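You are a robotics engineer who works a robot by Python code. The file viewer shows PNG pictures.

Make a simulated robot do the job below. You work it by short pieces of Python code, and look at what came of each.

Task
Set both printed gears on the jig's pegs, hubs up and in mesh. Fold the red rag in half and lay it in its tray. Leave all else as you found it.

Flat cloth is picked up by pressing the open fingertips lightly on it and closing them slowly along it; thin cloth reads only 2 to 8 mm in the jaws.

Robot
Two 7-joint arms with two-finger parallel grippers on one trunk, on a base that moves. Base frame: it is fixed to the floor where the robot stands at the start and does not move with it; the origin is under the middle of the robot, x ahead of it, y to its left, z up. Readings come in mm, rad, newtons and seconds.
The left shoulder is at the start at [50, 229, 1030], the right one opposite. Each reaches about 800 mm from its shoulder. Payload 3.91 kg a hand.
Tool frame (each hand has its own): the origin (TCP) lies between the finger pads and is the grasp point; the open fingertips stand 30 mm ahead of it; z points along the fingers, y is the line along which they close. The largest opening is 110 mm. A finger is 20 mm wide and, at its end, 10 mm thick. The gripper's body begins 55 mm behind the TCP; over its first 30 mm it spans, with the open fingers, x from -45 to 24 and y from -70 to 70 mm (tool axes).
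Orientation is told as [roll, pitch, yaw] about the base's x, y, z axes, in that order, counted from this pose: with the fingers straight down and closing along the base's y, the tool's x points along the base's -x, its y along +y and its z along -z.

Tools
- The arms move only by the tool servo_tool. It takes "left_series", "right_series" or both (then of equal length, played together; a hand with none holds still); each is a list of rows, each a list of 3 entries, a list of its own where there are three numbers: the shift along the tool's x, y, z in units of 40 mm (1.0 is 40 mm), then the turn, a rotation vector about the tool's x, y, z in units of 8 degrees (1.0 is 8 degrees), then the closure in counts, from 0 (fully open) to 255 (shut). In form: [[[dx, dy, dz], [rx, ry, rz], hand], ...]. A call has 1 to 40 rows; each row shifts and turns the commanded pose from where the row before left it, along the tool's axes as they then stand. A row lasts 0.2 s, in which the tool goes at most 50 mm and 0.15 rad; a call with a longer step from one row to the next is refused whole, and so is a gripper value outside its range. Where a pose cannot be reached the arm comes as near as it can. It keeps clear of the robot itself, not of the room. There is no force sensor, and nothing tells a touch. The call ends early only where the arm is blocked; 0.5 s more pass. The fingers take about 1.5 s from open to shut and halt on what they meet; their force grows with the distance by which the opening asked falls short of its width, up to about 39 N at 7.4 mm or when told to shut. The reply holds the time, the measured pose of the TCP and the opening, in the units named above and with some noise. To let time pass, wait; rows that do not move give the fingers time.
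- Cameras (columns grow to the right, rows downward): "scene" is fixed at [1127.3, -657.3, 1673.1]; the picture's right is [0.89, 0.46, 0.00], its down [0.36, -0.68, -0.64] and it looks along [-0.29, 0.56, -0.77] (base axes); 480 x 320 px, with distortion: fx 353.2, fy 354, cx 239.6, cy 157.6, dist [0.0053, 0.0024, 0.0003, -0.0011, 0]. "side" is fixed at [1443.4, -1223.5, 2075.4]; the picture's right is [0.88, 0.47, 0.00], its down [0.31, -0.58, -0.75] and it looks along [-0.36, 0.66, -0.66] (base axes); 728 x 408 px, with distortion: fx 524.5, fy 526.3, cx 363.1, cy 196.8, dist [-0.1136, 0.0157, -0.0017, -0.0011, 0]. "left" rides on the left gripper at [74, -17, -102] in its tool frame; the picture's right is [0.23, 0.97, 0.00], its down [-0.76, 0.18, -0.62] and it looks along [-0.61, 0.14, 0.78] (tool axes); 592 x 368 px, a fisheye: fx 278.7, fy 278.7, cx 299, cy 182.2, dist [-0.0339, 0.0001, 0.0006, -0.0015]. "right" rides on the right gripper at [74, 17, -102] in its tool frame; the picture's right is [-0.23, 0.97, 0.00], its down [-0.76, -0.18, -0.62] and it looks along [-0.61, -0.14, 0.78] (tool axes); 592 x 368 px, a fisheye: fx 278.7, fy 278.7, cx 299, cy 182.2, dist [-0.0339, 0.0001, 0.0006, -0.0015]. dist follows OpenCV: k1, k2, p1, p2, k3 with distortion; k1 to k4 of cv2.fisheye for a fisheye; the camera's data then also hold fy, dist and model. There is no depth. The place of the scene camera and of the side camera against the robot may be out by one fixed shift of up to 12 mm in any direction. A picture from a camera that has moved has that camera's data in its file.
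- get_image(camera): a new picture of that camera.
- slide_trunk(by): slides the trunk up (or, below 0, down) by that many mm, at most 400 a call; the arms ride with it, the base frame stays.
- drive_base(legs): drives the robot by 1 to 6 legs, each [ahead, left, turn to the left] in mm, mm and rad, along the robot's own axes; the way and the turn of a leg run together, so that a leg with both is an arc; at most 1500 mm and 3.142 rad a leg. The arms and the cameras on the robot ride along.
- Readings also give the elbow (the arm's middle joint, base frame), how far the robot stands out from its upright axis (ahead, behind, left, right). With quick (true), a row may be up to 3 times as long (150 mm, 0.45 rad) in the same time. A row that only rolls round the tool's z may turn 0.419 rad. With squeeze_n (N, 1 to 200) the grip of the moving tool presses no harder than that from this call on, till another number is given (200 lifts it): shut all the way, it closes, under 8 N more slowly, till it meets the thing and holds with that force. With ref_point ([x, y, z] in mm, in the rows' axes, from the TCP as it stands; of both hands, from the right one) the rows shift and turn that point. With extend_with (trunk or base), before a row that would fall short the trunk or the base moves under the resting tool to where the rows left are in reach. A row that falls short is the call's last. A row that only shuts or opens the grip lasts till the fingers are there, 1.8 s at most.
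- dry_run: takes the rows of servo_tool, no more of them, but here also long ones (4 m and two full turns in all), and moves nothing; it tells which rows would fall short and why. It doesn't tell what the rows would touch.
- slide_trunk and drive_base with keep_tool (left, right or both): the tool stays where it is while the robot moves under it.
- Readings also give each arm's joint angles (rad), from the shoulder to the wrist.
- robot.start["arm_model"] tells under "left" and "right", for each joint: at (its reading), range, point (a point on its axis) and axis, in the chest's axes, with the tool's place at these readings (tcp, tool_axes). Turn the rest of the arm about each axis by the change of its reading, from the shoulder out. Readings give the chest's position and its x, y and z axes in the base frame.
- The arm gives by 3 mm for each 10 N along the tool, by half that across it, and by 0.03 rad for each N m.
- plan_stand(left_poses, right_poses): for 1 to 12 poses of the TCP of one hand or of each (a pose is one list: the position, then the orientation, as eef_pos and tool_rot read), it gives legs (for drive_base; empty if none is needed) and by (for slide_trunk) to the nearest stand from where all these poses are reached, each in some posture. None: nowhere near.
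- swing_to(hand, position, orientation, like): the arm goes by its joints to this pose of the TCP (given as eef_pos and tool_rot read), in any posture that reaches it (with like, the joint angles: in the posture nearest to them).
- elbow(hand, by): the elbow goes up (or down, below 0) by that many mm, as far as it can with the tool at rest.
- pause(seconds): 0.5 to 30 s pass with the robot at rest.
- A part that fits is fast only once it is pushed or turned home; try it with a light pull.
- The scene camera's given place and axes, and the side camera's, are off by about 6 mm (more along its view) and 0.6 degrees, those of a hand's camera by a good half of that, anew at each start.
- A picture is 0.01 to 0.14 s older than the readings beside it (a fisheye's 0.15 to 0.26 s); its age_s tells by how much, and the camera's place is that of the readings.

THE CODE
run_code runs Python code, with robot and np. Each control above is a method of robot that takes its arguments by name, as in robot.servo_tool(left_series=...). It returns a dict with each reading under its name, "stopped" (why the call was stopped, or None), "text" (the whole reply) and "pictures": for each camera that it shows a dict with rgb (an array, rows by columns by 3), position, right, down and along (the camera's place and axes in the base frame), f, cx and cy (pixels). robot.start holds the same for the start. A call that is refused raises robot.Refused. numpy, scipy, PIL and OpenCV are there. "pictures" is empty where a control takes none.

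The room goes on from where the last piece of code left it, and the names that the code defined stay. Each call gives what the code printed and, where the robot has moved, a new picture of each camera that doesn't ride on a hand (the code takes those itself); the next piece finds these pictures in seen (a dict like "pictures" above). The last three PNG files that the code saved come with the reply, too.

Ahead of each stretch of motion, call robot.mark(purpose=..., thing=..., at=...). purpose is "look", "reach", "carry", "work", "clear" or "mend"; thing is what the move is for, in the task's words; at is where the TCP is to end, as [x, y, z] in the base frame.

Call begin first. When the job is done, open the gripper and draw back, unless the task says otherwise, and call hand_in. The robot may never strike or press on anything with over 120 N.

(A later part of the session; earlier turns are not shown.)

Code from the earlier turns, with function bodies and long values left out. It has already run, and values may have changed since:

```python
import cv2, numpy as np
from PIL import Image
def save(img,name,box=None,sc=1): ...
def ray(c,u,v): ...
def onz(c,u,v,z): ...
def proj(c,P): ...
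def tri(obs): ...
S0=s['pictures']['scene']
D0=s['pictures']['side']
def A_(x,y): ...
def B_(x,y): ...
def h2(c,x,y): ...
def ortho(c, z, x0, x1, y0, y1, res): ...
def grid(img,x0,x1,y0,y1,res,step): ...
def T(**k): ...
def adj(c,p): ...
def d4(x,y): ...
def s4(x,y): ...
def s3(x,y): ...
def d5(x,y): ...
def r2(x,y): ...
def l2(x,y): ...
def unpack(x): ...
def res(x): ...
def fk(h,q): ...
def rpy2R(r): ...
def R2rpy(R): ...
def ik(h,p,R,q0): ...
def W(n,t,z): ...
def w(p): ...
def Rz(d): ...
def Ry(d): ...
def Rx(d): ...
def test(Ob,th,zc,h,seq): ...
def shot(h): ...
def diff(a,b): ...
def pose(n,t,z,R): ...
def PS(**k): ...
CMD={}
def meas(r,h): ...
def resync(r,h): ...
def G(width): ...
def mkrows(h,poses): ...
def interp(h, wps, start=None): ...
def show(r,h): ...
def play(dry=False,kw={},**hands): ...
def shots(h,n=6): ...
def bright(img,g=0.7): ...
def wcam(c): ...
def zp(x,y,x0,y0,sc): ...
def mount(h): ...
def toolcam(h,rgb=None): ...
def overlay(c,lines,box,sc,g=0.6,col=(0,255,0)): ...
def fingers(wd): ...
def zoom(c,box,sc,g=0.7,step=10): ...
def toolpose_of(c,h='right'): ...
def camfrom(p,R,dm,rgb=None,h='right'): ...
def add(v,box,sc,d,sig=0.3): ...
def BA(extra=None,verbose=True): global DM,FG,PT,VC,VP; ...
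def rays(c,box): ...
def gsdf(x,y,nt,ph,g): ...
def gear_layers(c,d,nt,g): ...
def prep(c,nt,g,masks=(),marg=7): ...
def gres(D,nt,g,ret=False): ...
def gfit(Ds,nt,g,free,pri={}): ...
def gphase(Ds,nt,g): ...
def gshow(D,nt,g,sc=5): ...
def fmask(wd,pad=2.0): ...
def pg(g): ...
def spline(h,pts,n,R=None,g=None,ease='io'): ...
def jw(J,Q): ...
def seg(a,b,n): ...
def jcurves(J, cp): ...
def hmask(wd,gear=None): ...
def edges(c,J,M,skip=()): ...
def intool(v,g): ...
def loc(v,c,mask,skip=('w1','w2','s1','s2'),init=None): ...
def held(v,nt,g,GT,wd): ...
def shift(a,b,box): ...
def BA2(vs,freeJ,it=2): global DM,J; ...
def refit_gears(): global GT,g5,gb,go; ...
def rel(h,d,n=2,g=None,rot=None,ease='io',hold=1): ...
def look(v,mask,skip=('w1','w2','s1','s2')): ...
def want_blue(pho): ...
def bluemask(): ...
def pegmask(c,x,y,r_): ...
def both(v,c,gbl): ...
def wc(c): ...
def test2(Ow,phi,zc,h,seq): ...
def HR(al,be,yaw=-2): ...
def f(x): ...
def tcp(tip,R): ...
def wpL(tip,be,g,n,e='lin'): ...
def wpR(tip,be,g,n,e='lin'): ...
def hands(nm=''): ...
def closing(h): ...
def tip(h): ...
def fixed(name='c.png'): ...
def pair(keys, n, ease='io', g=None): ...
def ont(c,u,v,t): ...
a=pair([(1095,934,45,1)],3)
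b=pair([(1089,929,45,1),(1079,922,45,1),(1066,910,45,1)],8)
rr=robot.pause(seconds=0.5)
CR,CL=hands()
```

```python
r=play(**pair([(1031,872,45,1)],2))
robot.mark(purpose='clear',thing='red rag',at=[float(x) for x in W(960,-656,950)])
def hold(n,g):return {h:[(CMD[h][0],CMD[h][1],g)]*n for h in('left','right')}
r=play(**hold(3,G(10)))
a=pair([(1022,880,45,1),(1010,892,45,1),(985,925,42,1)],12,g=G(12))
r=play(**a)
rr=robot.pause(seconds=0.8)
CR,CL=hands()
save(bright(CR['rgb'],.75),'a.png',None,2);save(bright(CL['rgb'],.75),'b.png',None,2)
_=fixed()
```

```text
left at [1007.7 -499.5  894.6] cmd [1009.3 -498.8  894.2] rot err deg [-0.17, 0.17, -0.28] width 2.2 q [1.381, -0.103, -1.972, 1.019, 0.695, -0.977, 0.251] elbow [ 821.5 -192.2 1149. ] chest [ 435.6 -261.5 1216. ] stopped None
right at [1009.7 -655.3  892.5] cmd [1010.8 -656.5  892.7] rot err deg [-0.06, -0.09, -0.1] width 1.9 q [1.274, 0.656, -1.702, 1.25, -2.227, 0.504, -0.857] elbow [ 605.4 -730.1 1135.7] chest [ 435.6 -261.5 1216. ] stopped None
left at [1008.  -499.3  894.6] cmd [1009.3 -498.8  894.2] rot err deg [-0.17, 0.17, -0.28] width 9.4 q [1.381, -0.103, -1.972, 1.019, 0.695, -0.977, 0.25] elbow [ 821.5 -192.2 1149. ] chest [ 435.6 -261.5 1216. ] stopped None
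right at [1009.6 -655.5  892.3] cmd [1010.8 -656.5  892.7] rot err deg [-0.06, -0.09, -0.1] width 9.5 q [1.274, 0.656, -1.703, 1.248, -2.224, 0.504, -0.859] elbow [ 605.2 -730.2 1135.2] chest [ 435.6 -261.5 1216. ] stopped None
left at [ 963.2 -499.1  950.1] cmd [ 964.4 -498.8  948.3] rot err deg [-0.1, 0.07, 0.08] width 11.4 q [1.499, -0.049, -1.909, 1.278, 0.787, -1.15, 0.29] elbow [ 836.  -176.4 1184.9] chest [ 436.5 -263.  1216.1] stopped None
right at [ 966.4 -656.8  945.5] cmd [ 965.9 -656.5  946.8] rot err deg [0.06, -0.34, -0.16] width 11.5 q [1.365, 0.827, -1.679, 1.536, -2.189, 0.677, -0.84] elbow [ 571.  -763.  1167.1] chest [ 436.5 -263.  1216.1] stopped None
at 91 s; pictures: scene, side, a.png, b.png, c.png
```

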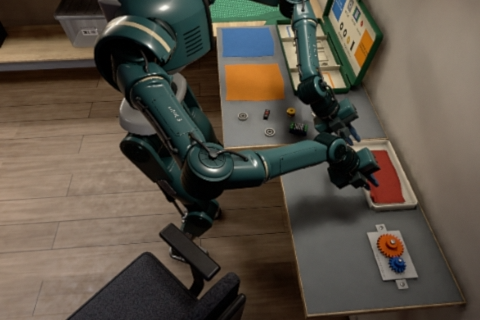

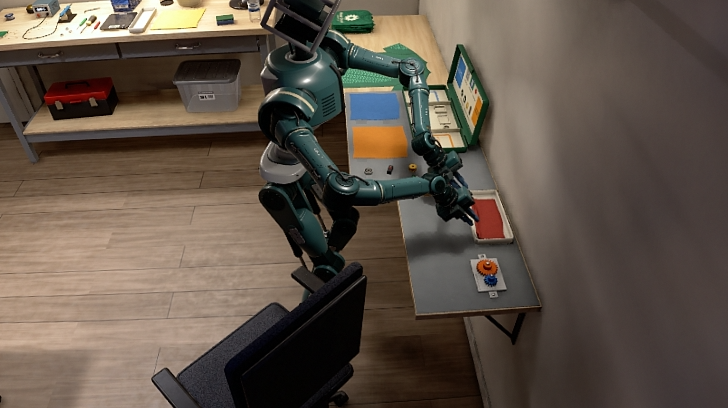

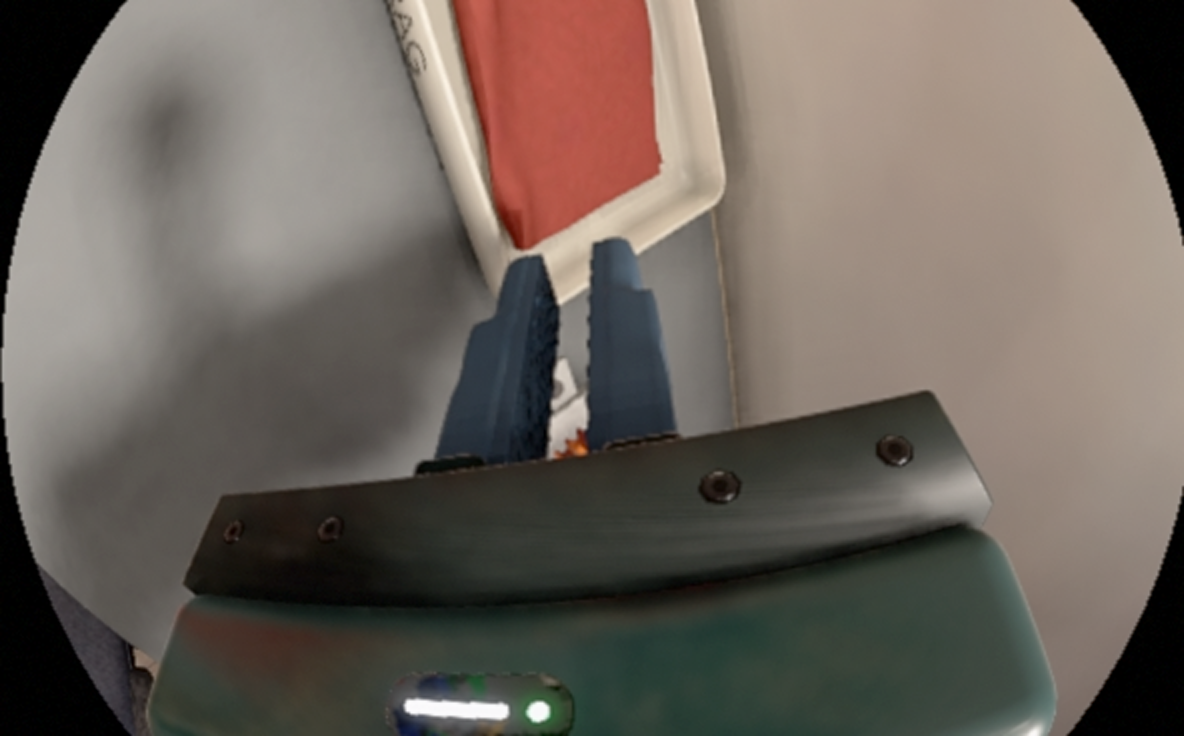

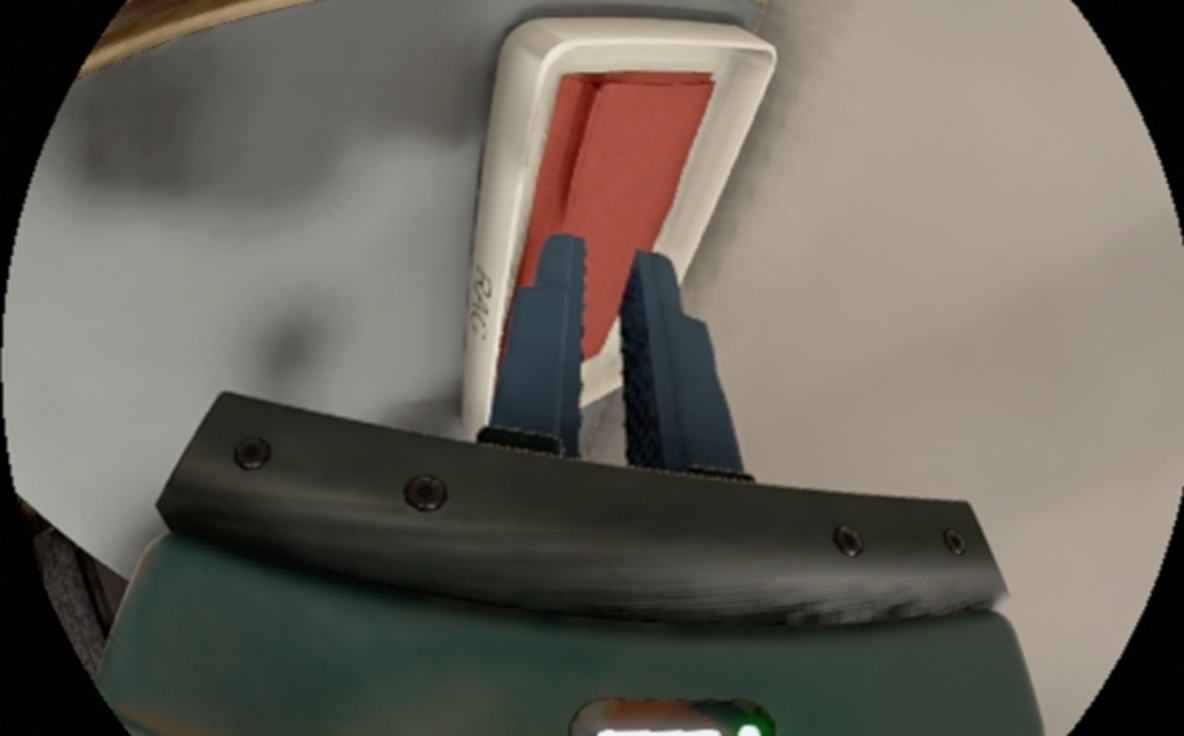

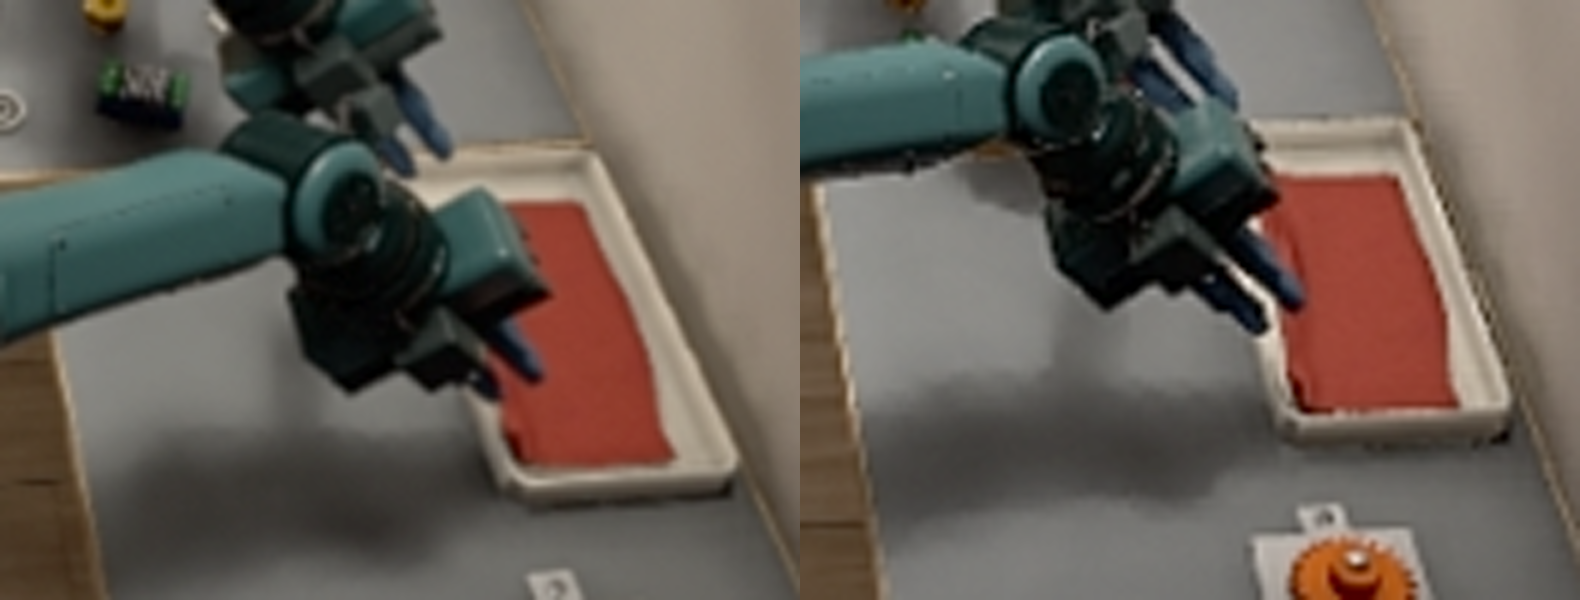

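```python
save(zoom(CL,(245,5,395,125),8,.7),'a.png');save(zoom(CR,(205,0,375,150),7,.7),'b.png')
b=(960,1140,-720,-440,0.3)
save(np.vstack([grid(ortho(CL,856,*b),*b,20),grid(ortho(CR,856,*b),*b,20)]),'c.png')
```

```text
at 91 s; pictures: a.png, b.png, c.png
```

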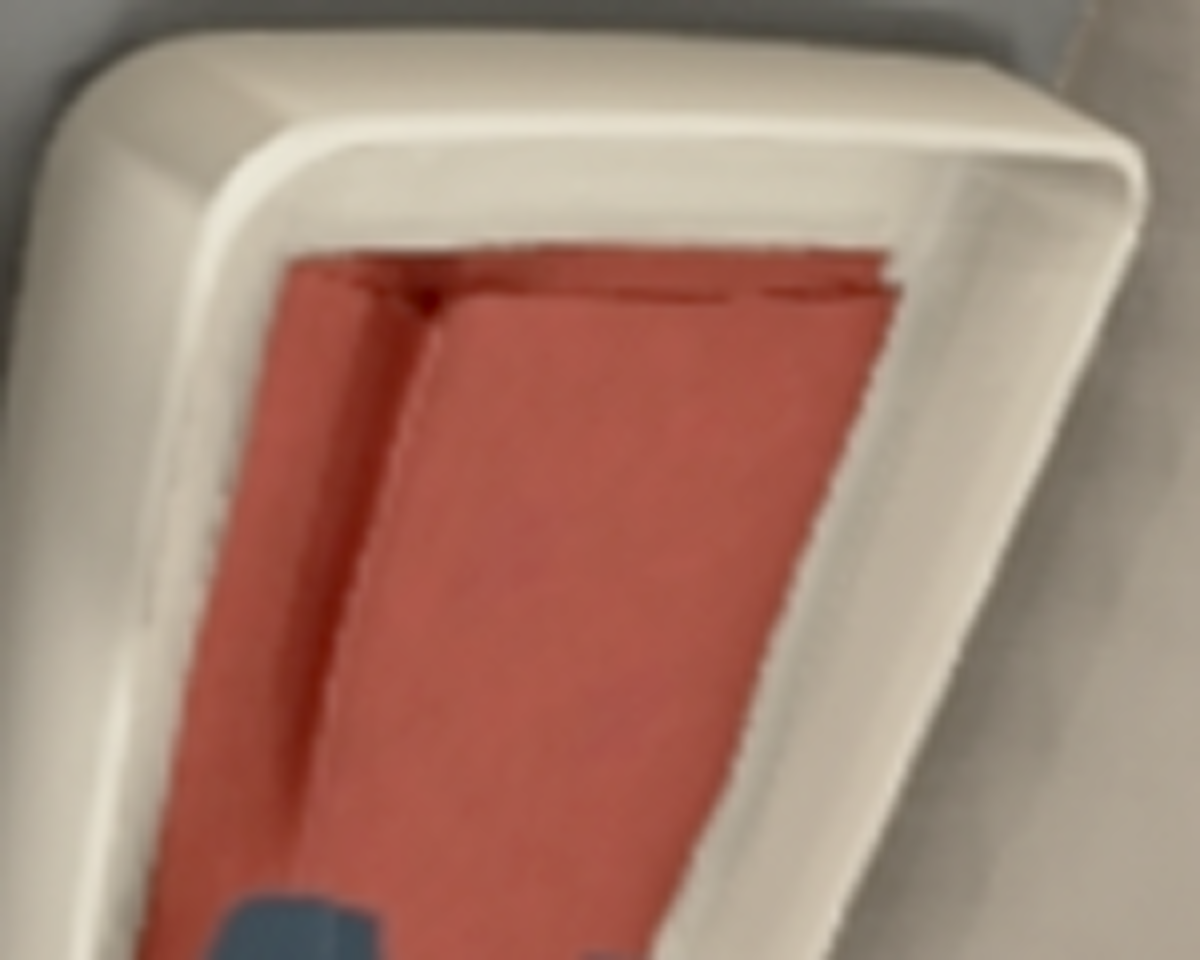

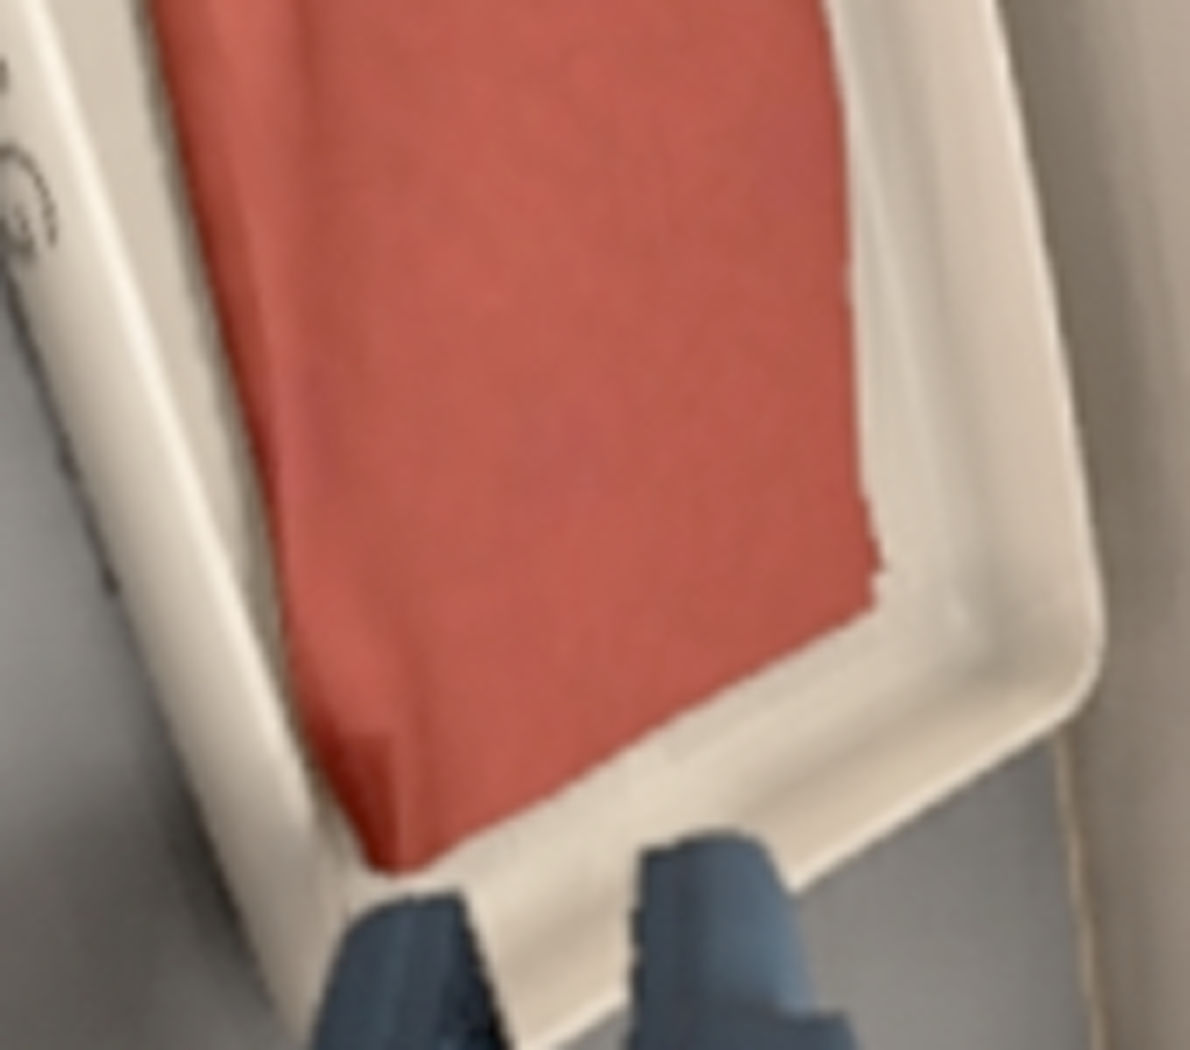

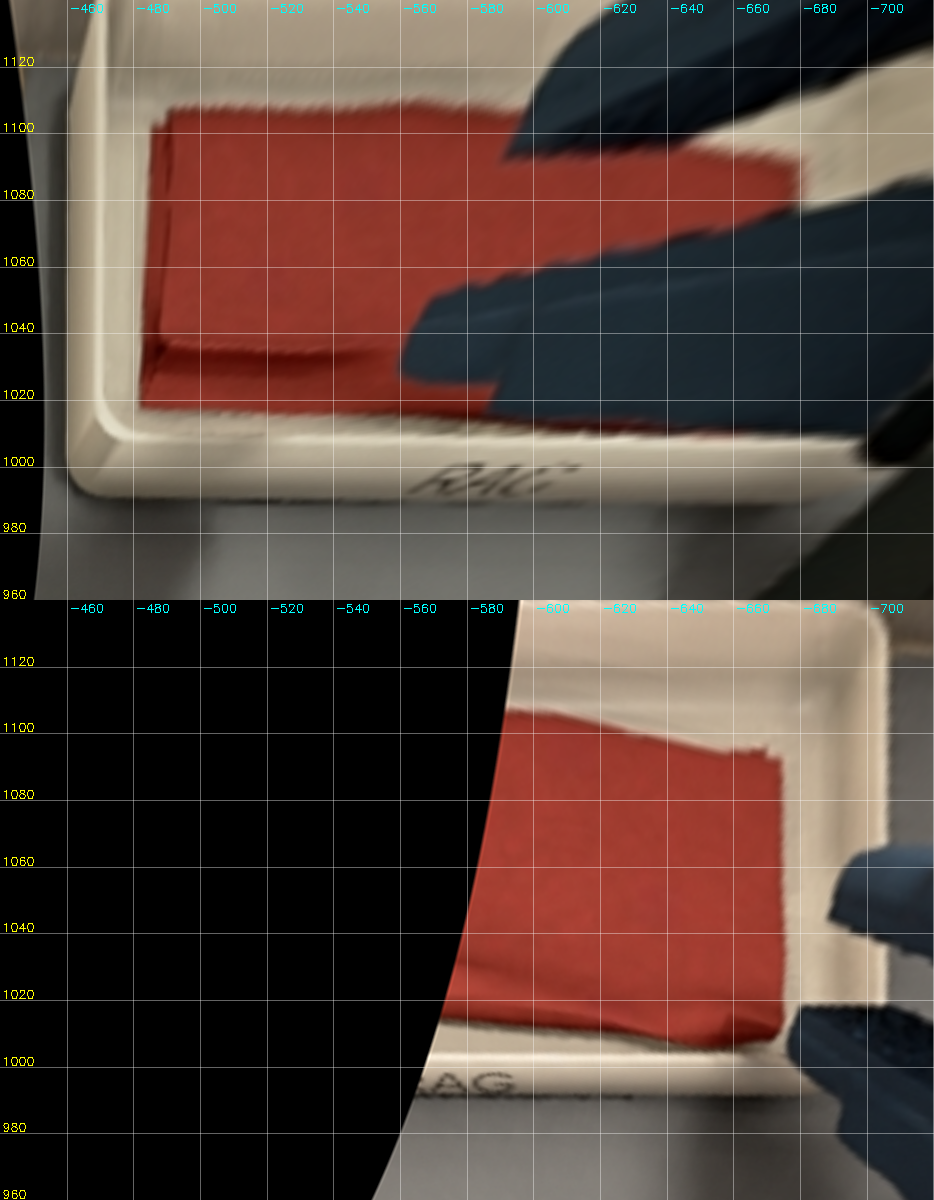

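```python
robot.mark(purpose='clear',thing='red rag',at=[float(x) for x in W(840,-620,1090)])
r=play(left=interp('left',[((840,-400,1100),HR(0,0,15),0,12,'io')]),right=interp('right',[((840,-620,1090),HR(0,0,15),0,12,'io')]))
rr=robot.pause(seconds=1.0);show(rr,'left');show(rr,'right')
CR,CL=hands()
Sf=shots('scene',3);Df=shots('side',3)
Image.fromarray(np.hstack([zoom(S0,(200,10,480,320),3,.85),zoom(Sf,(200,10,480,320),3,.85)])).save('a.png')
Image.fromarray(np.hstack([bright(CR['rgb'],.85),bright(CL['rgb'],.85)])).resize((1776,552)).save('b.png')
save(diff(Df['rgb'],D0['rgb']),'c.png',None,2)
```

```text
left at [ 840.2 -401.2 1100.4] cmd [ 840. -400. 1100.] rot err deg [-0.15, -0.1, 0.09] width 108.4 q [1.693, 0.201, -1.473, 1.581, 1.691, -1.688, 0.375] elbow [ 854.8 -103.8 1251.3] chest [ 436.5 -261.8 1214. ] stopped None
right at [ 840.  -618.3 1089.6] cmd [ 840. -620. 1090.] rot err deg [0.09, -0.1, 0.2] width 108.4 q [1.784, 0.803, -1.656, 1.649, -1.419, 1.625, -1.278] elbow [ 573.6 -759.  1259.7] chest [ 436.5 -261.8 1214. ] stopped None
left at [ 840.1 -401.5 1100.4] cmd [ 840. -400. 1100.] rot err deg [-0.12, -0.21, 0.09] width 108.4 q [1.693, 0.199, -1.473, 1.581, 1.691, -1.688, 0.375] elbow [ 854.8 -103.8 1251.3] chest [ 436.4 -261.9 1214. ] stopped None
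right at [ 840.  -618.5 1089.4] cmd [ 840. -620. 1090.] rot err deg [-0.03, -0.13, 0.09] width 108.4 q [1.782, 0.805, -1.656, 1.649, -1.419, 1.625, -1.278] elbow [ 573.6 -759.  1259.7] chest [ 436.4 -261.9 1214. ] stopped None
at 95 s; pictures: scene, side, a.png, b.png, c.png
```

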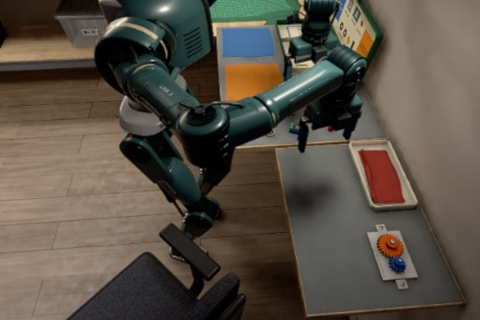

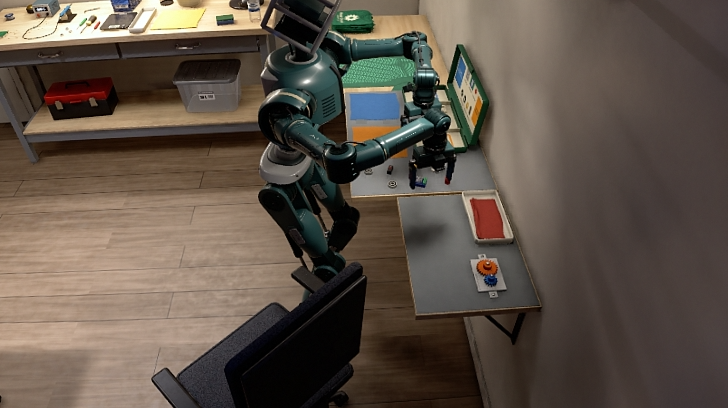

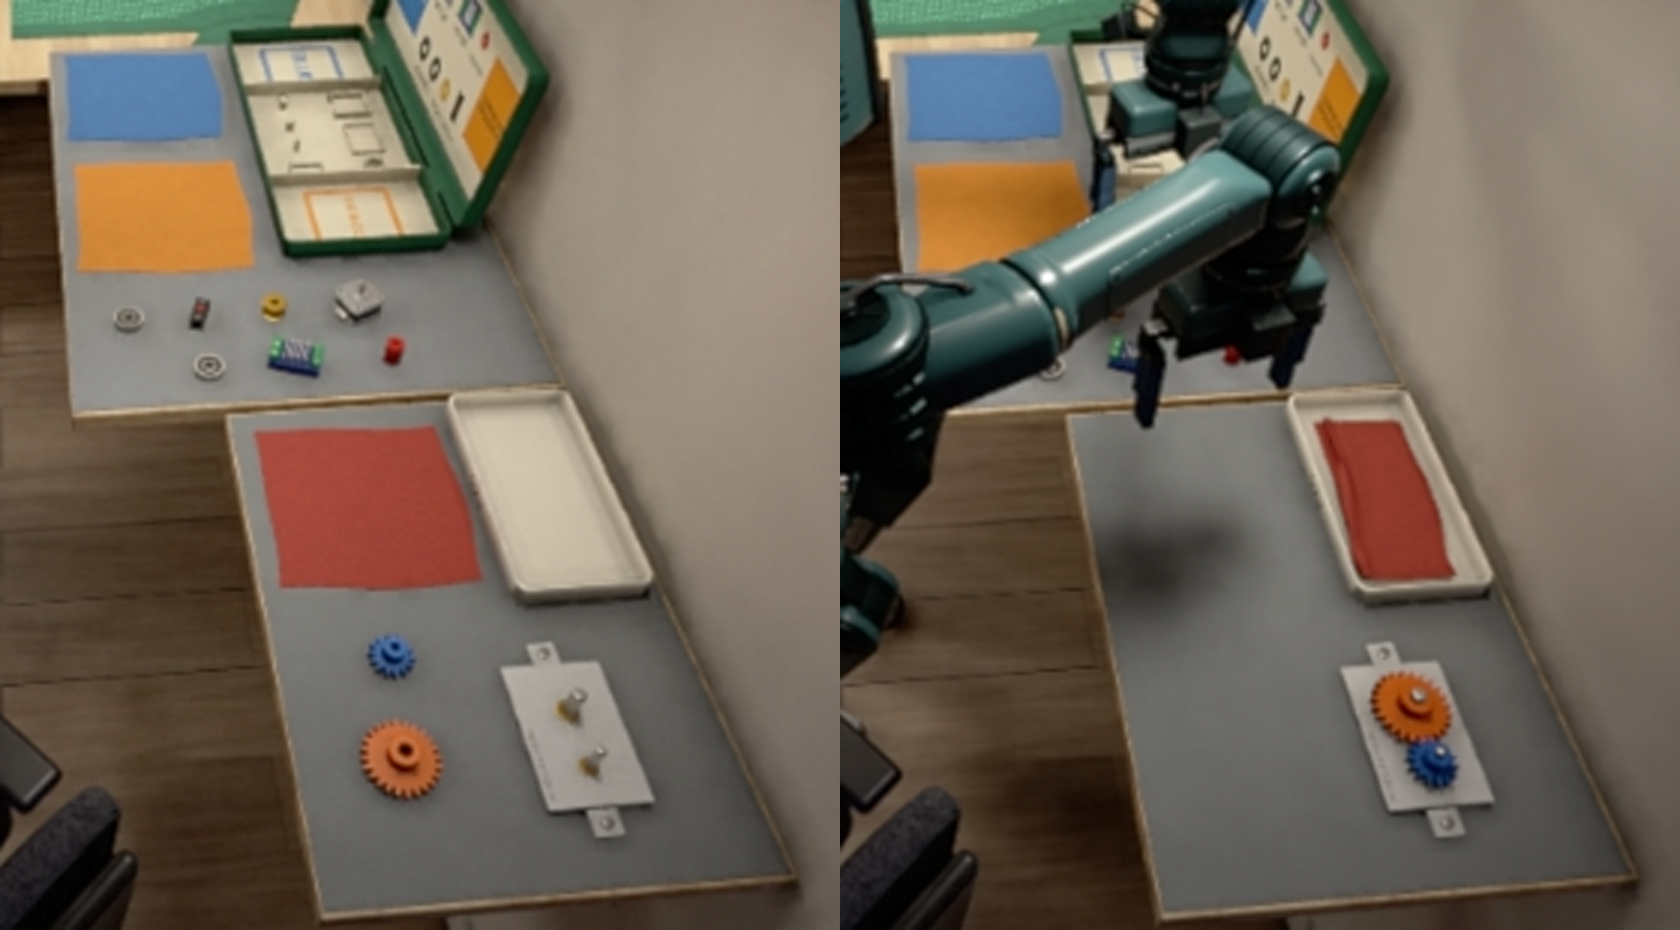

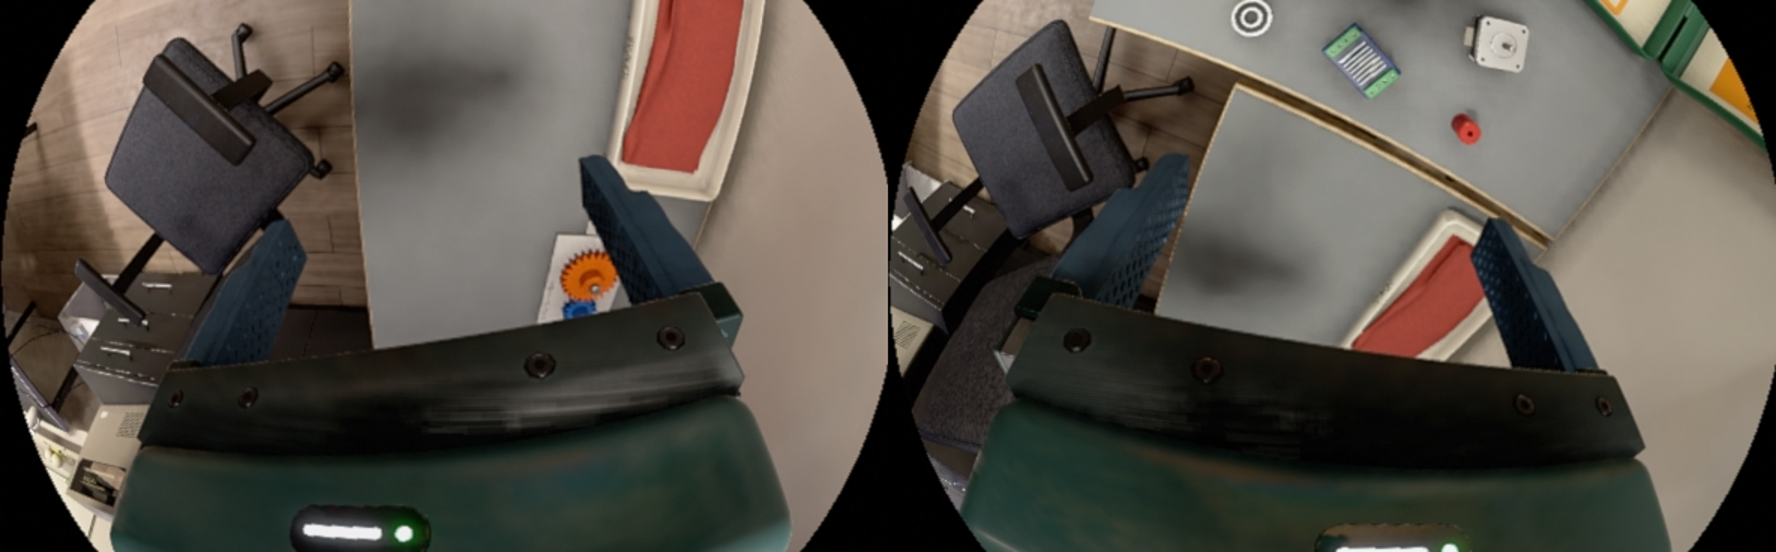

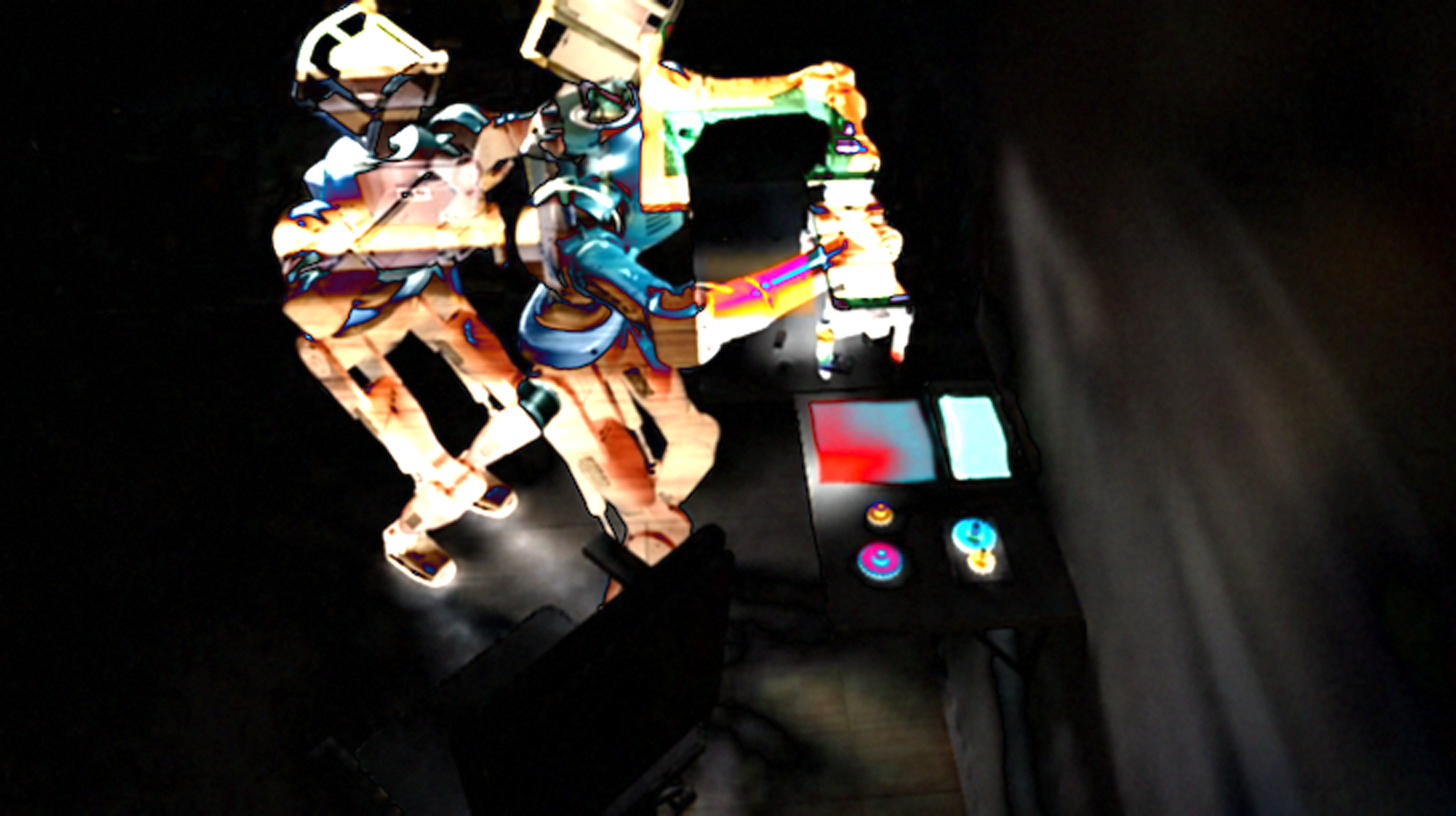

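Request:
hand_in()

```text
Handed in.
```

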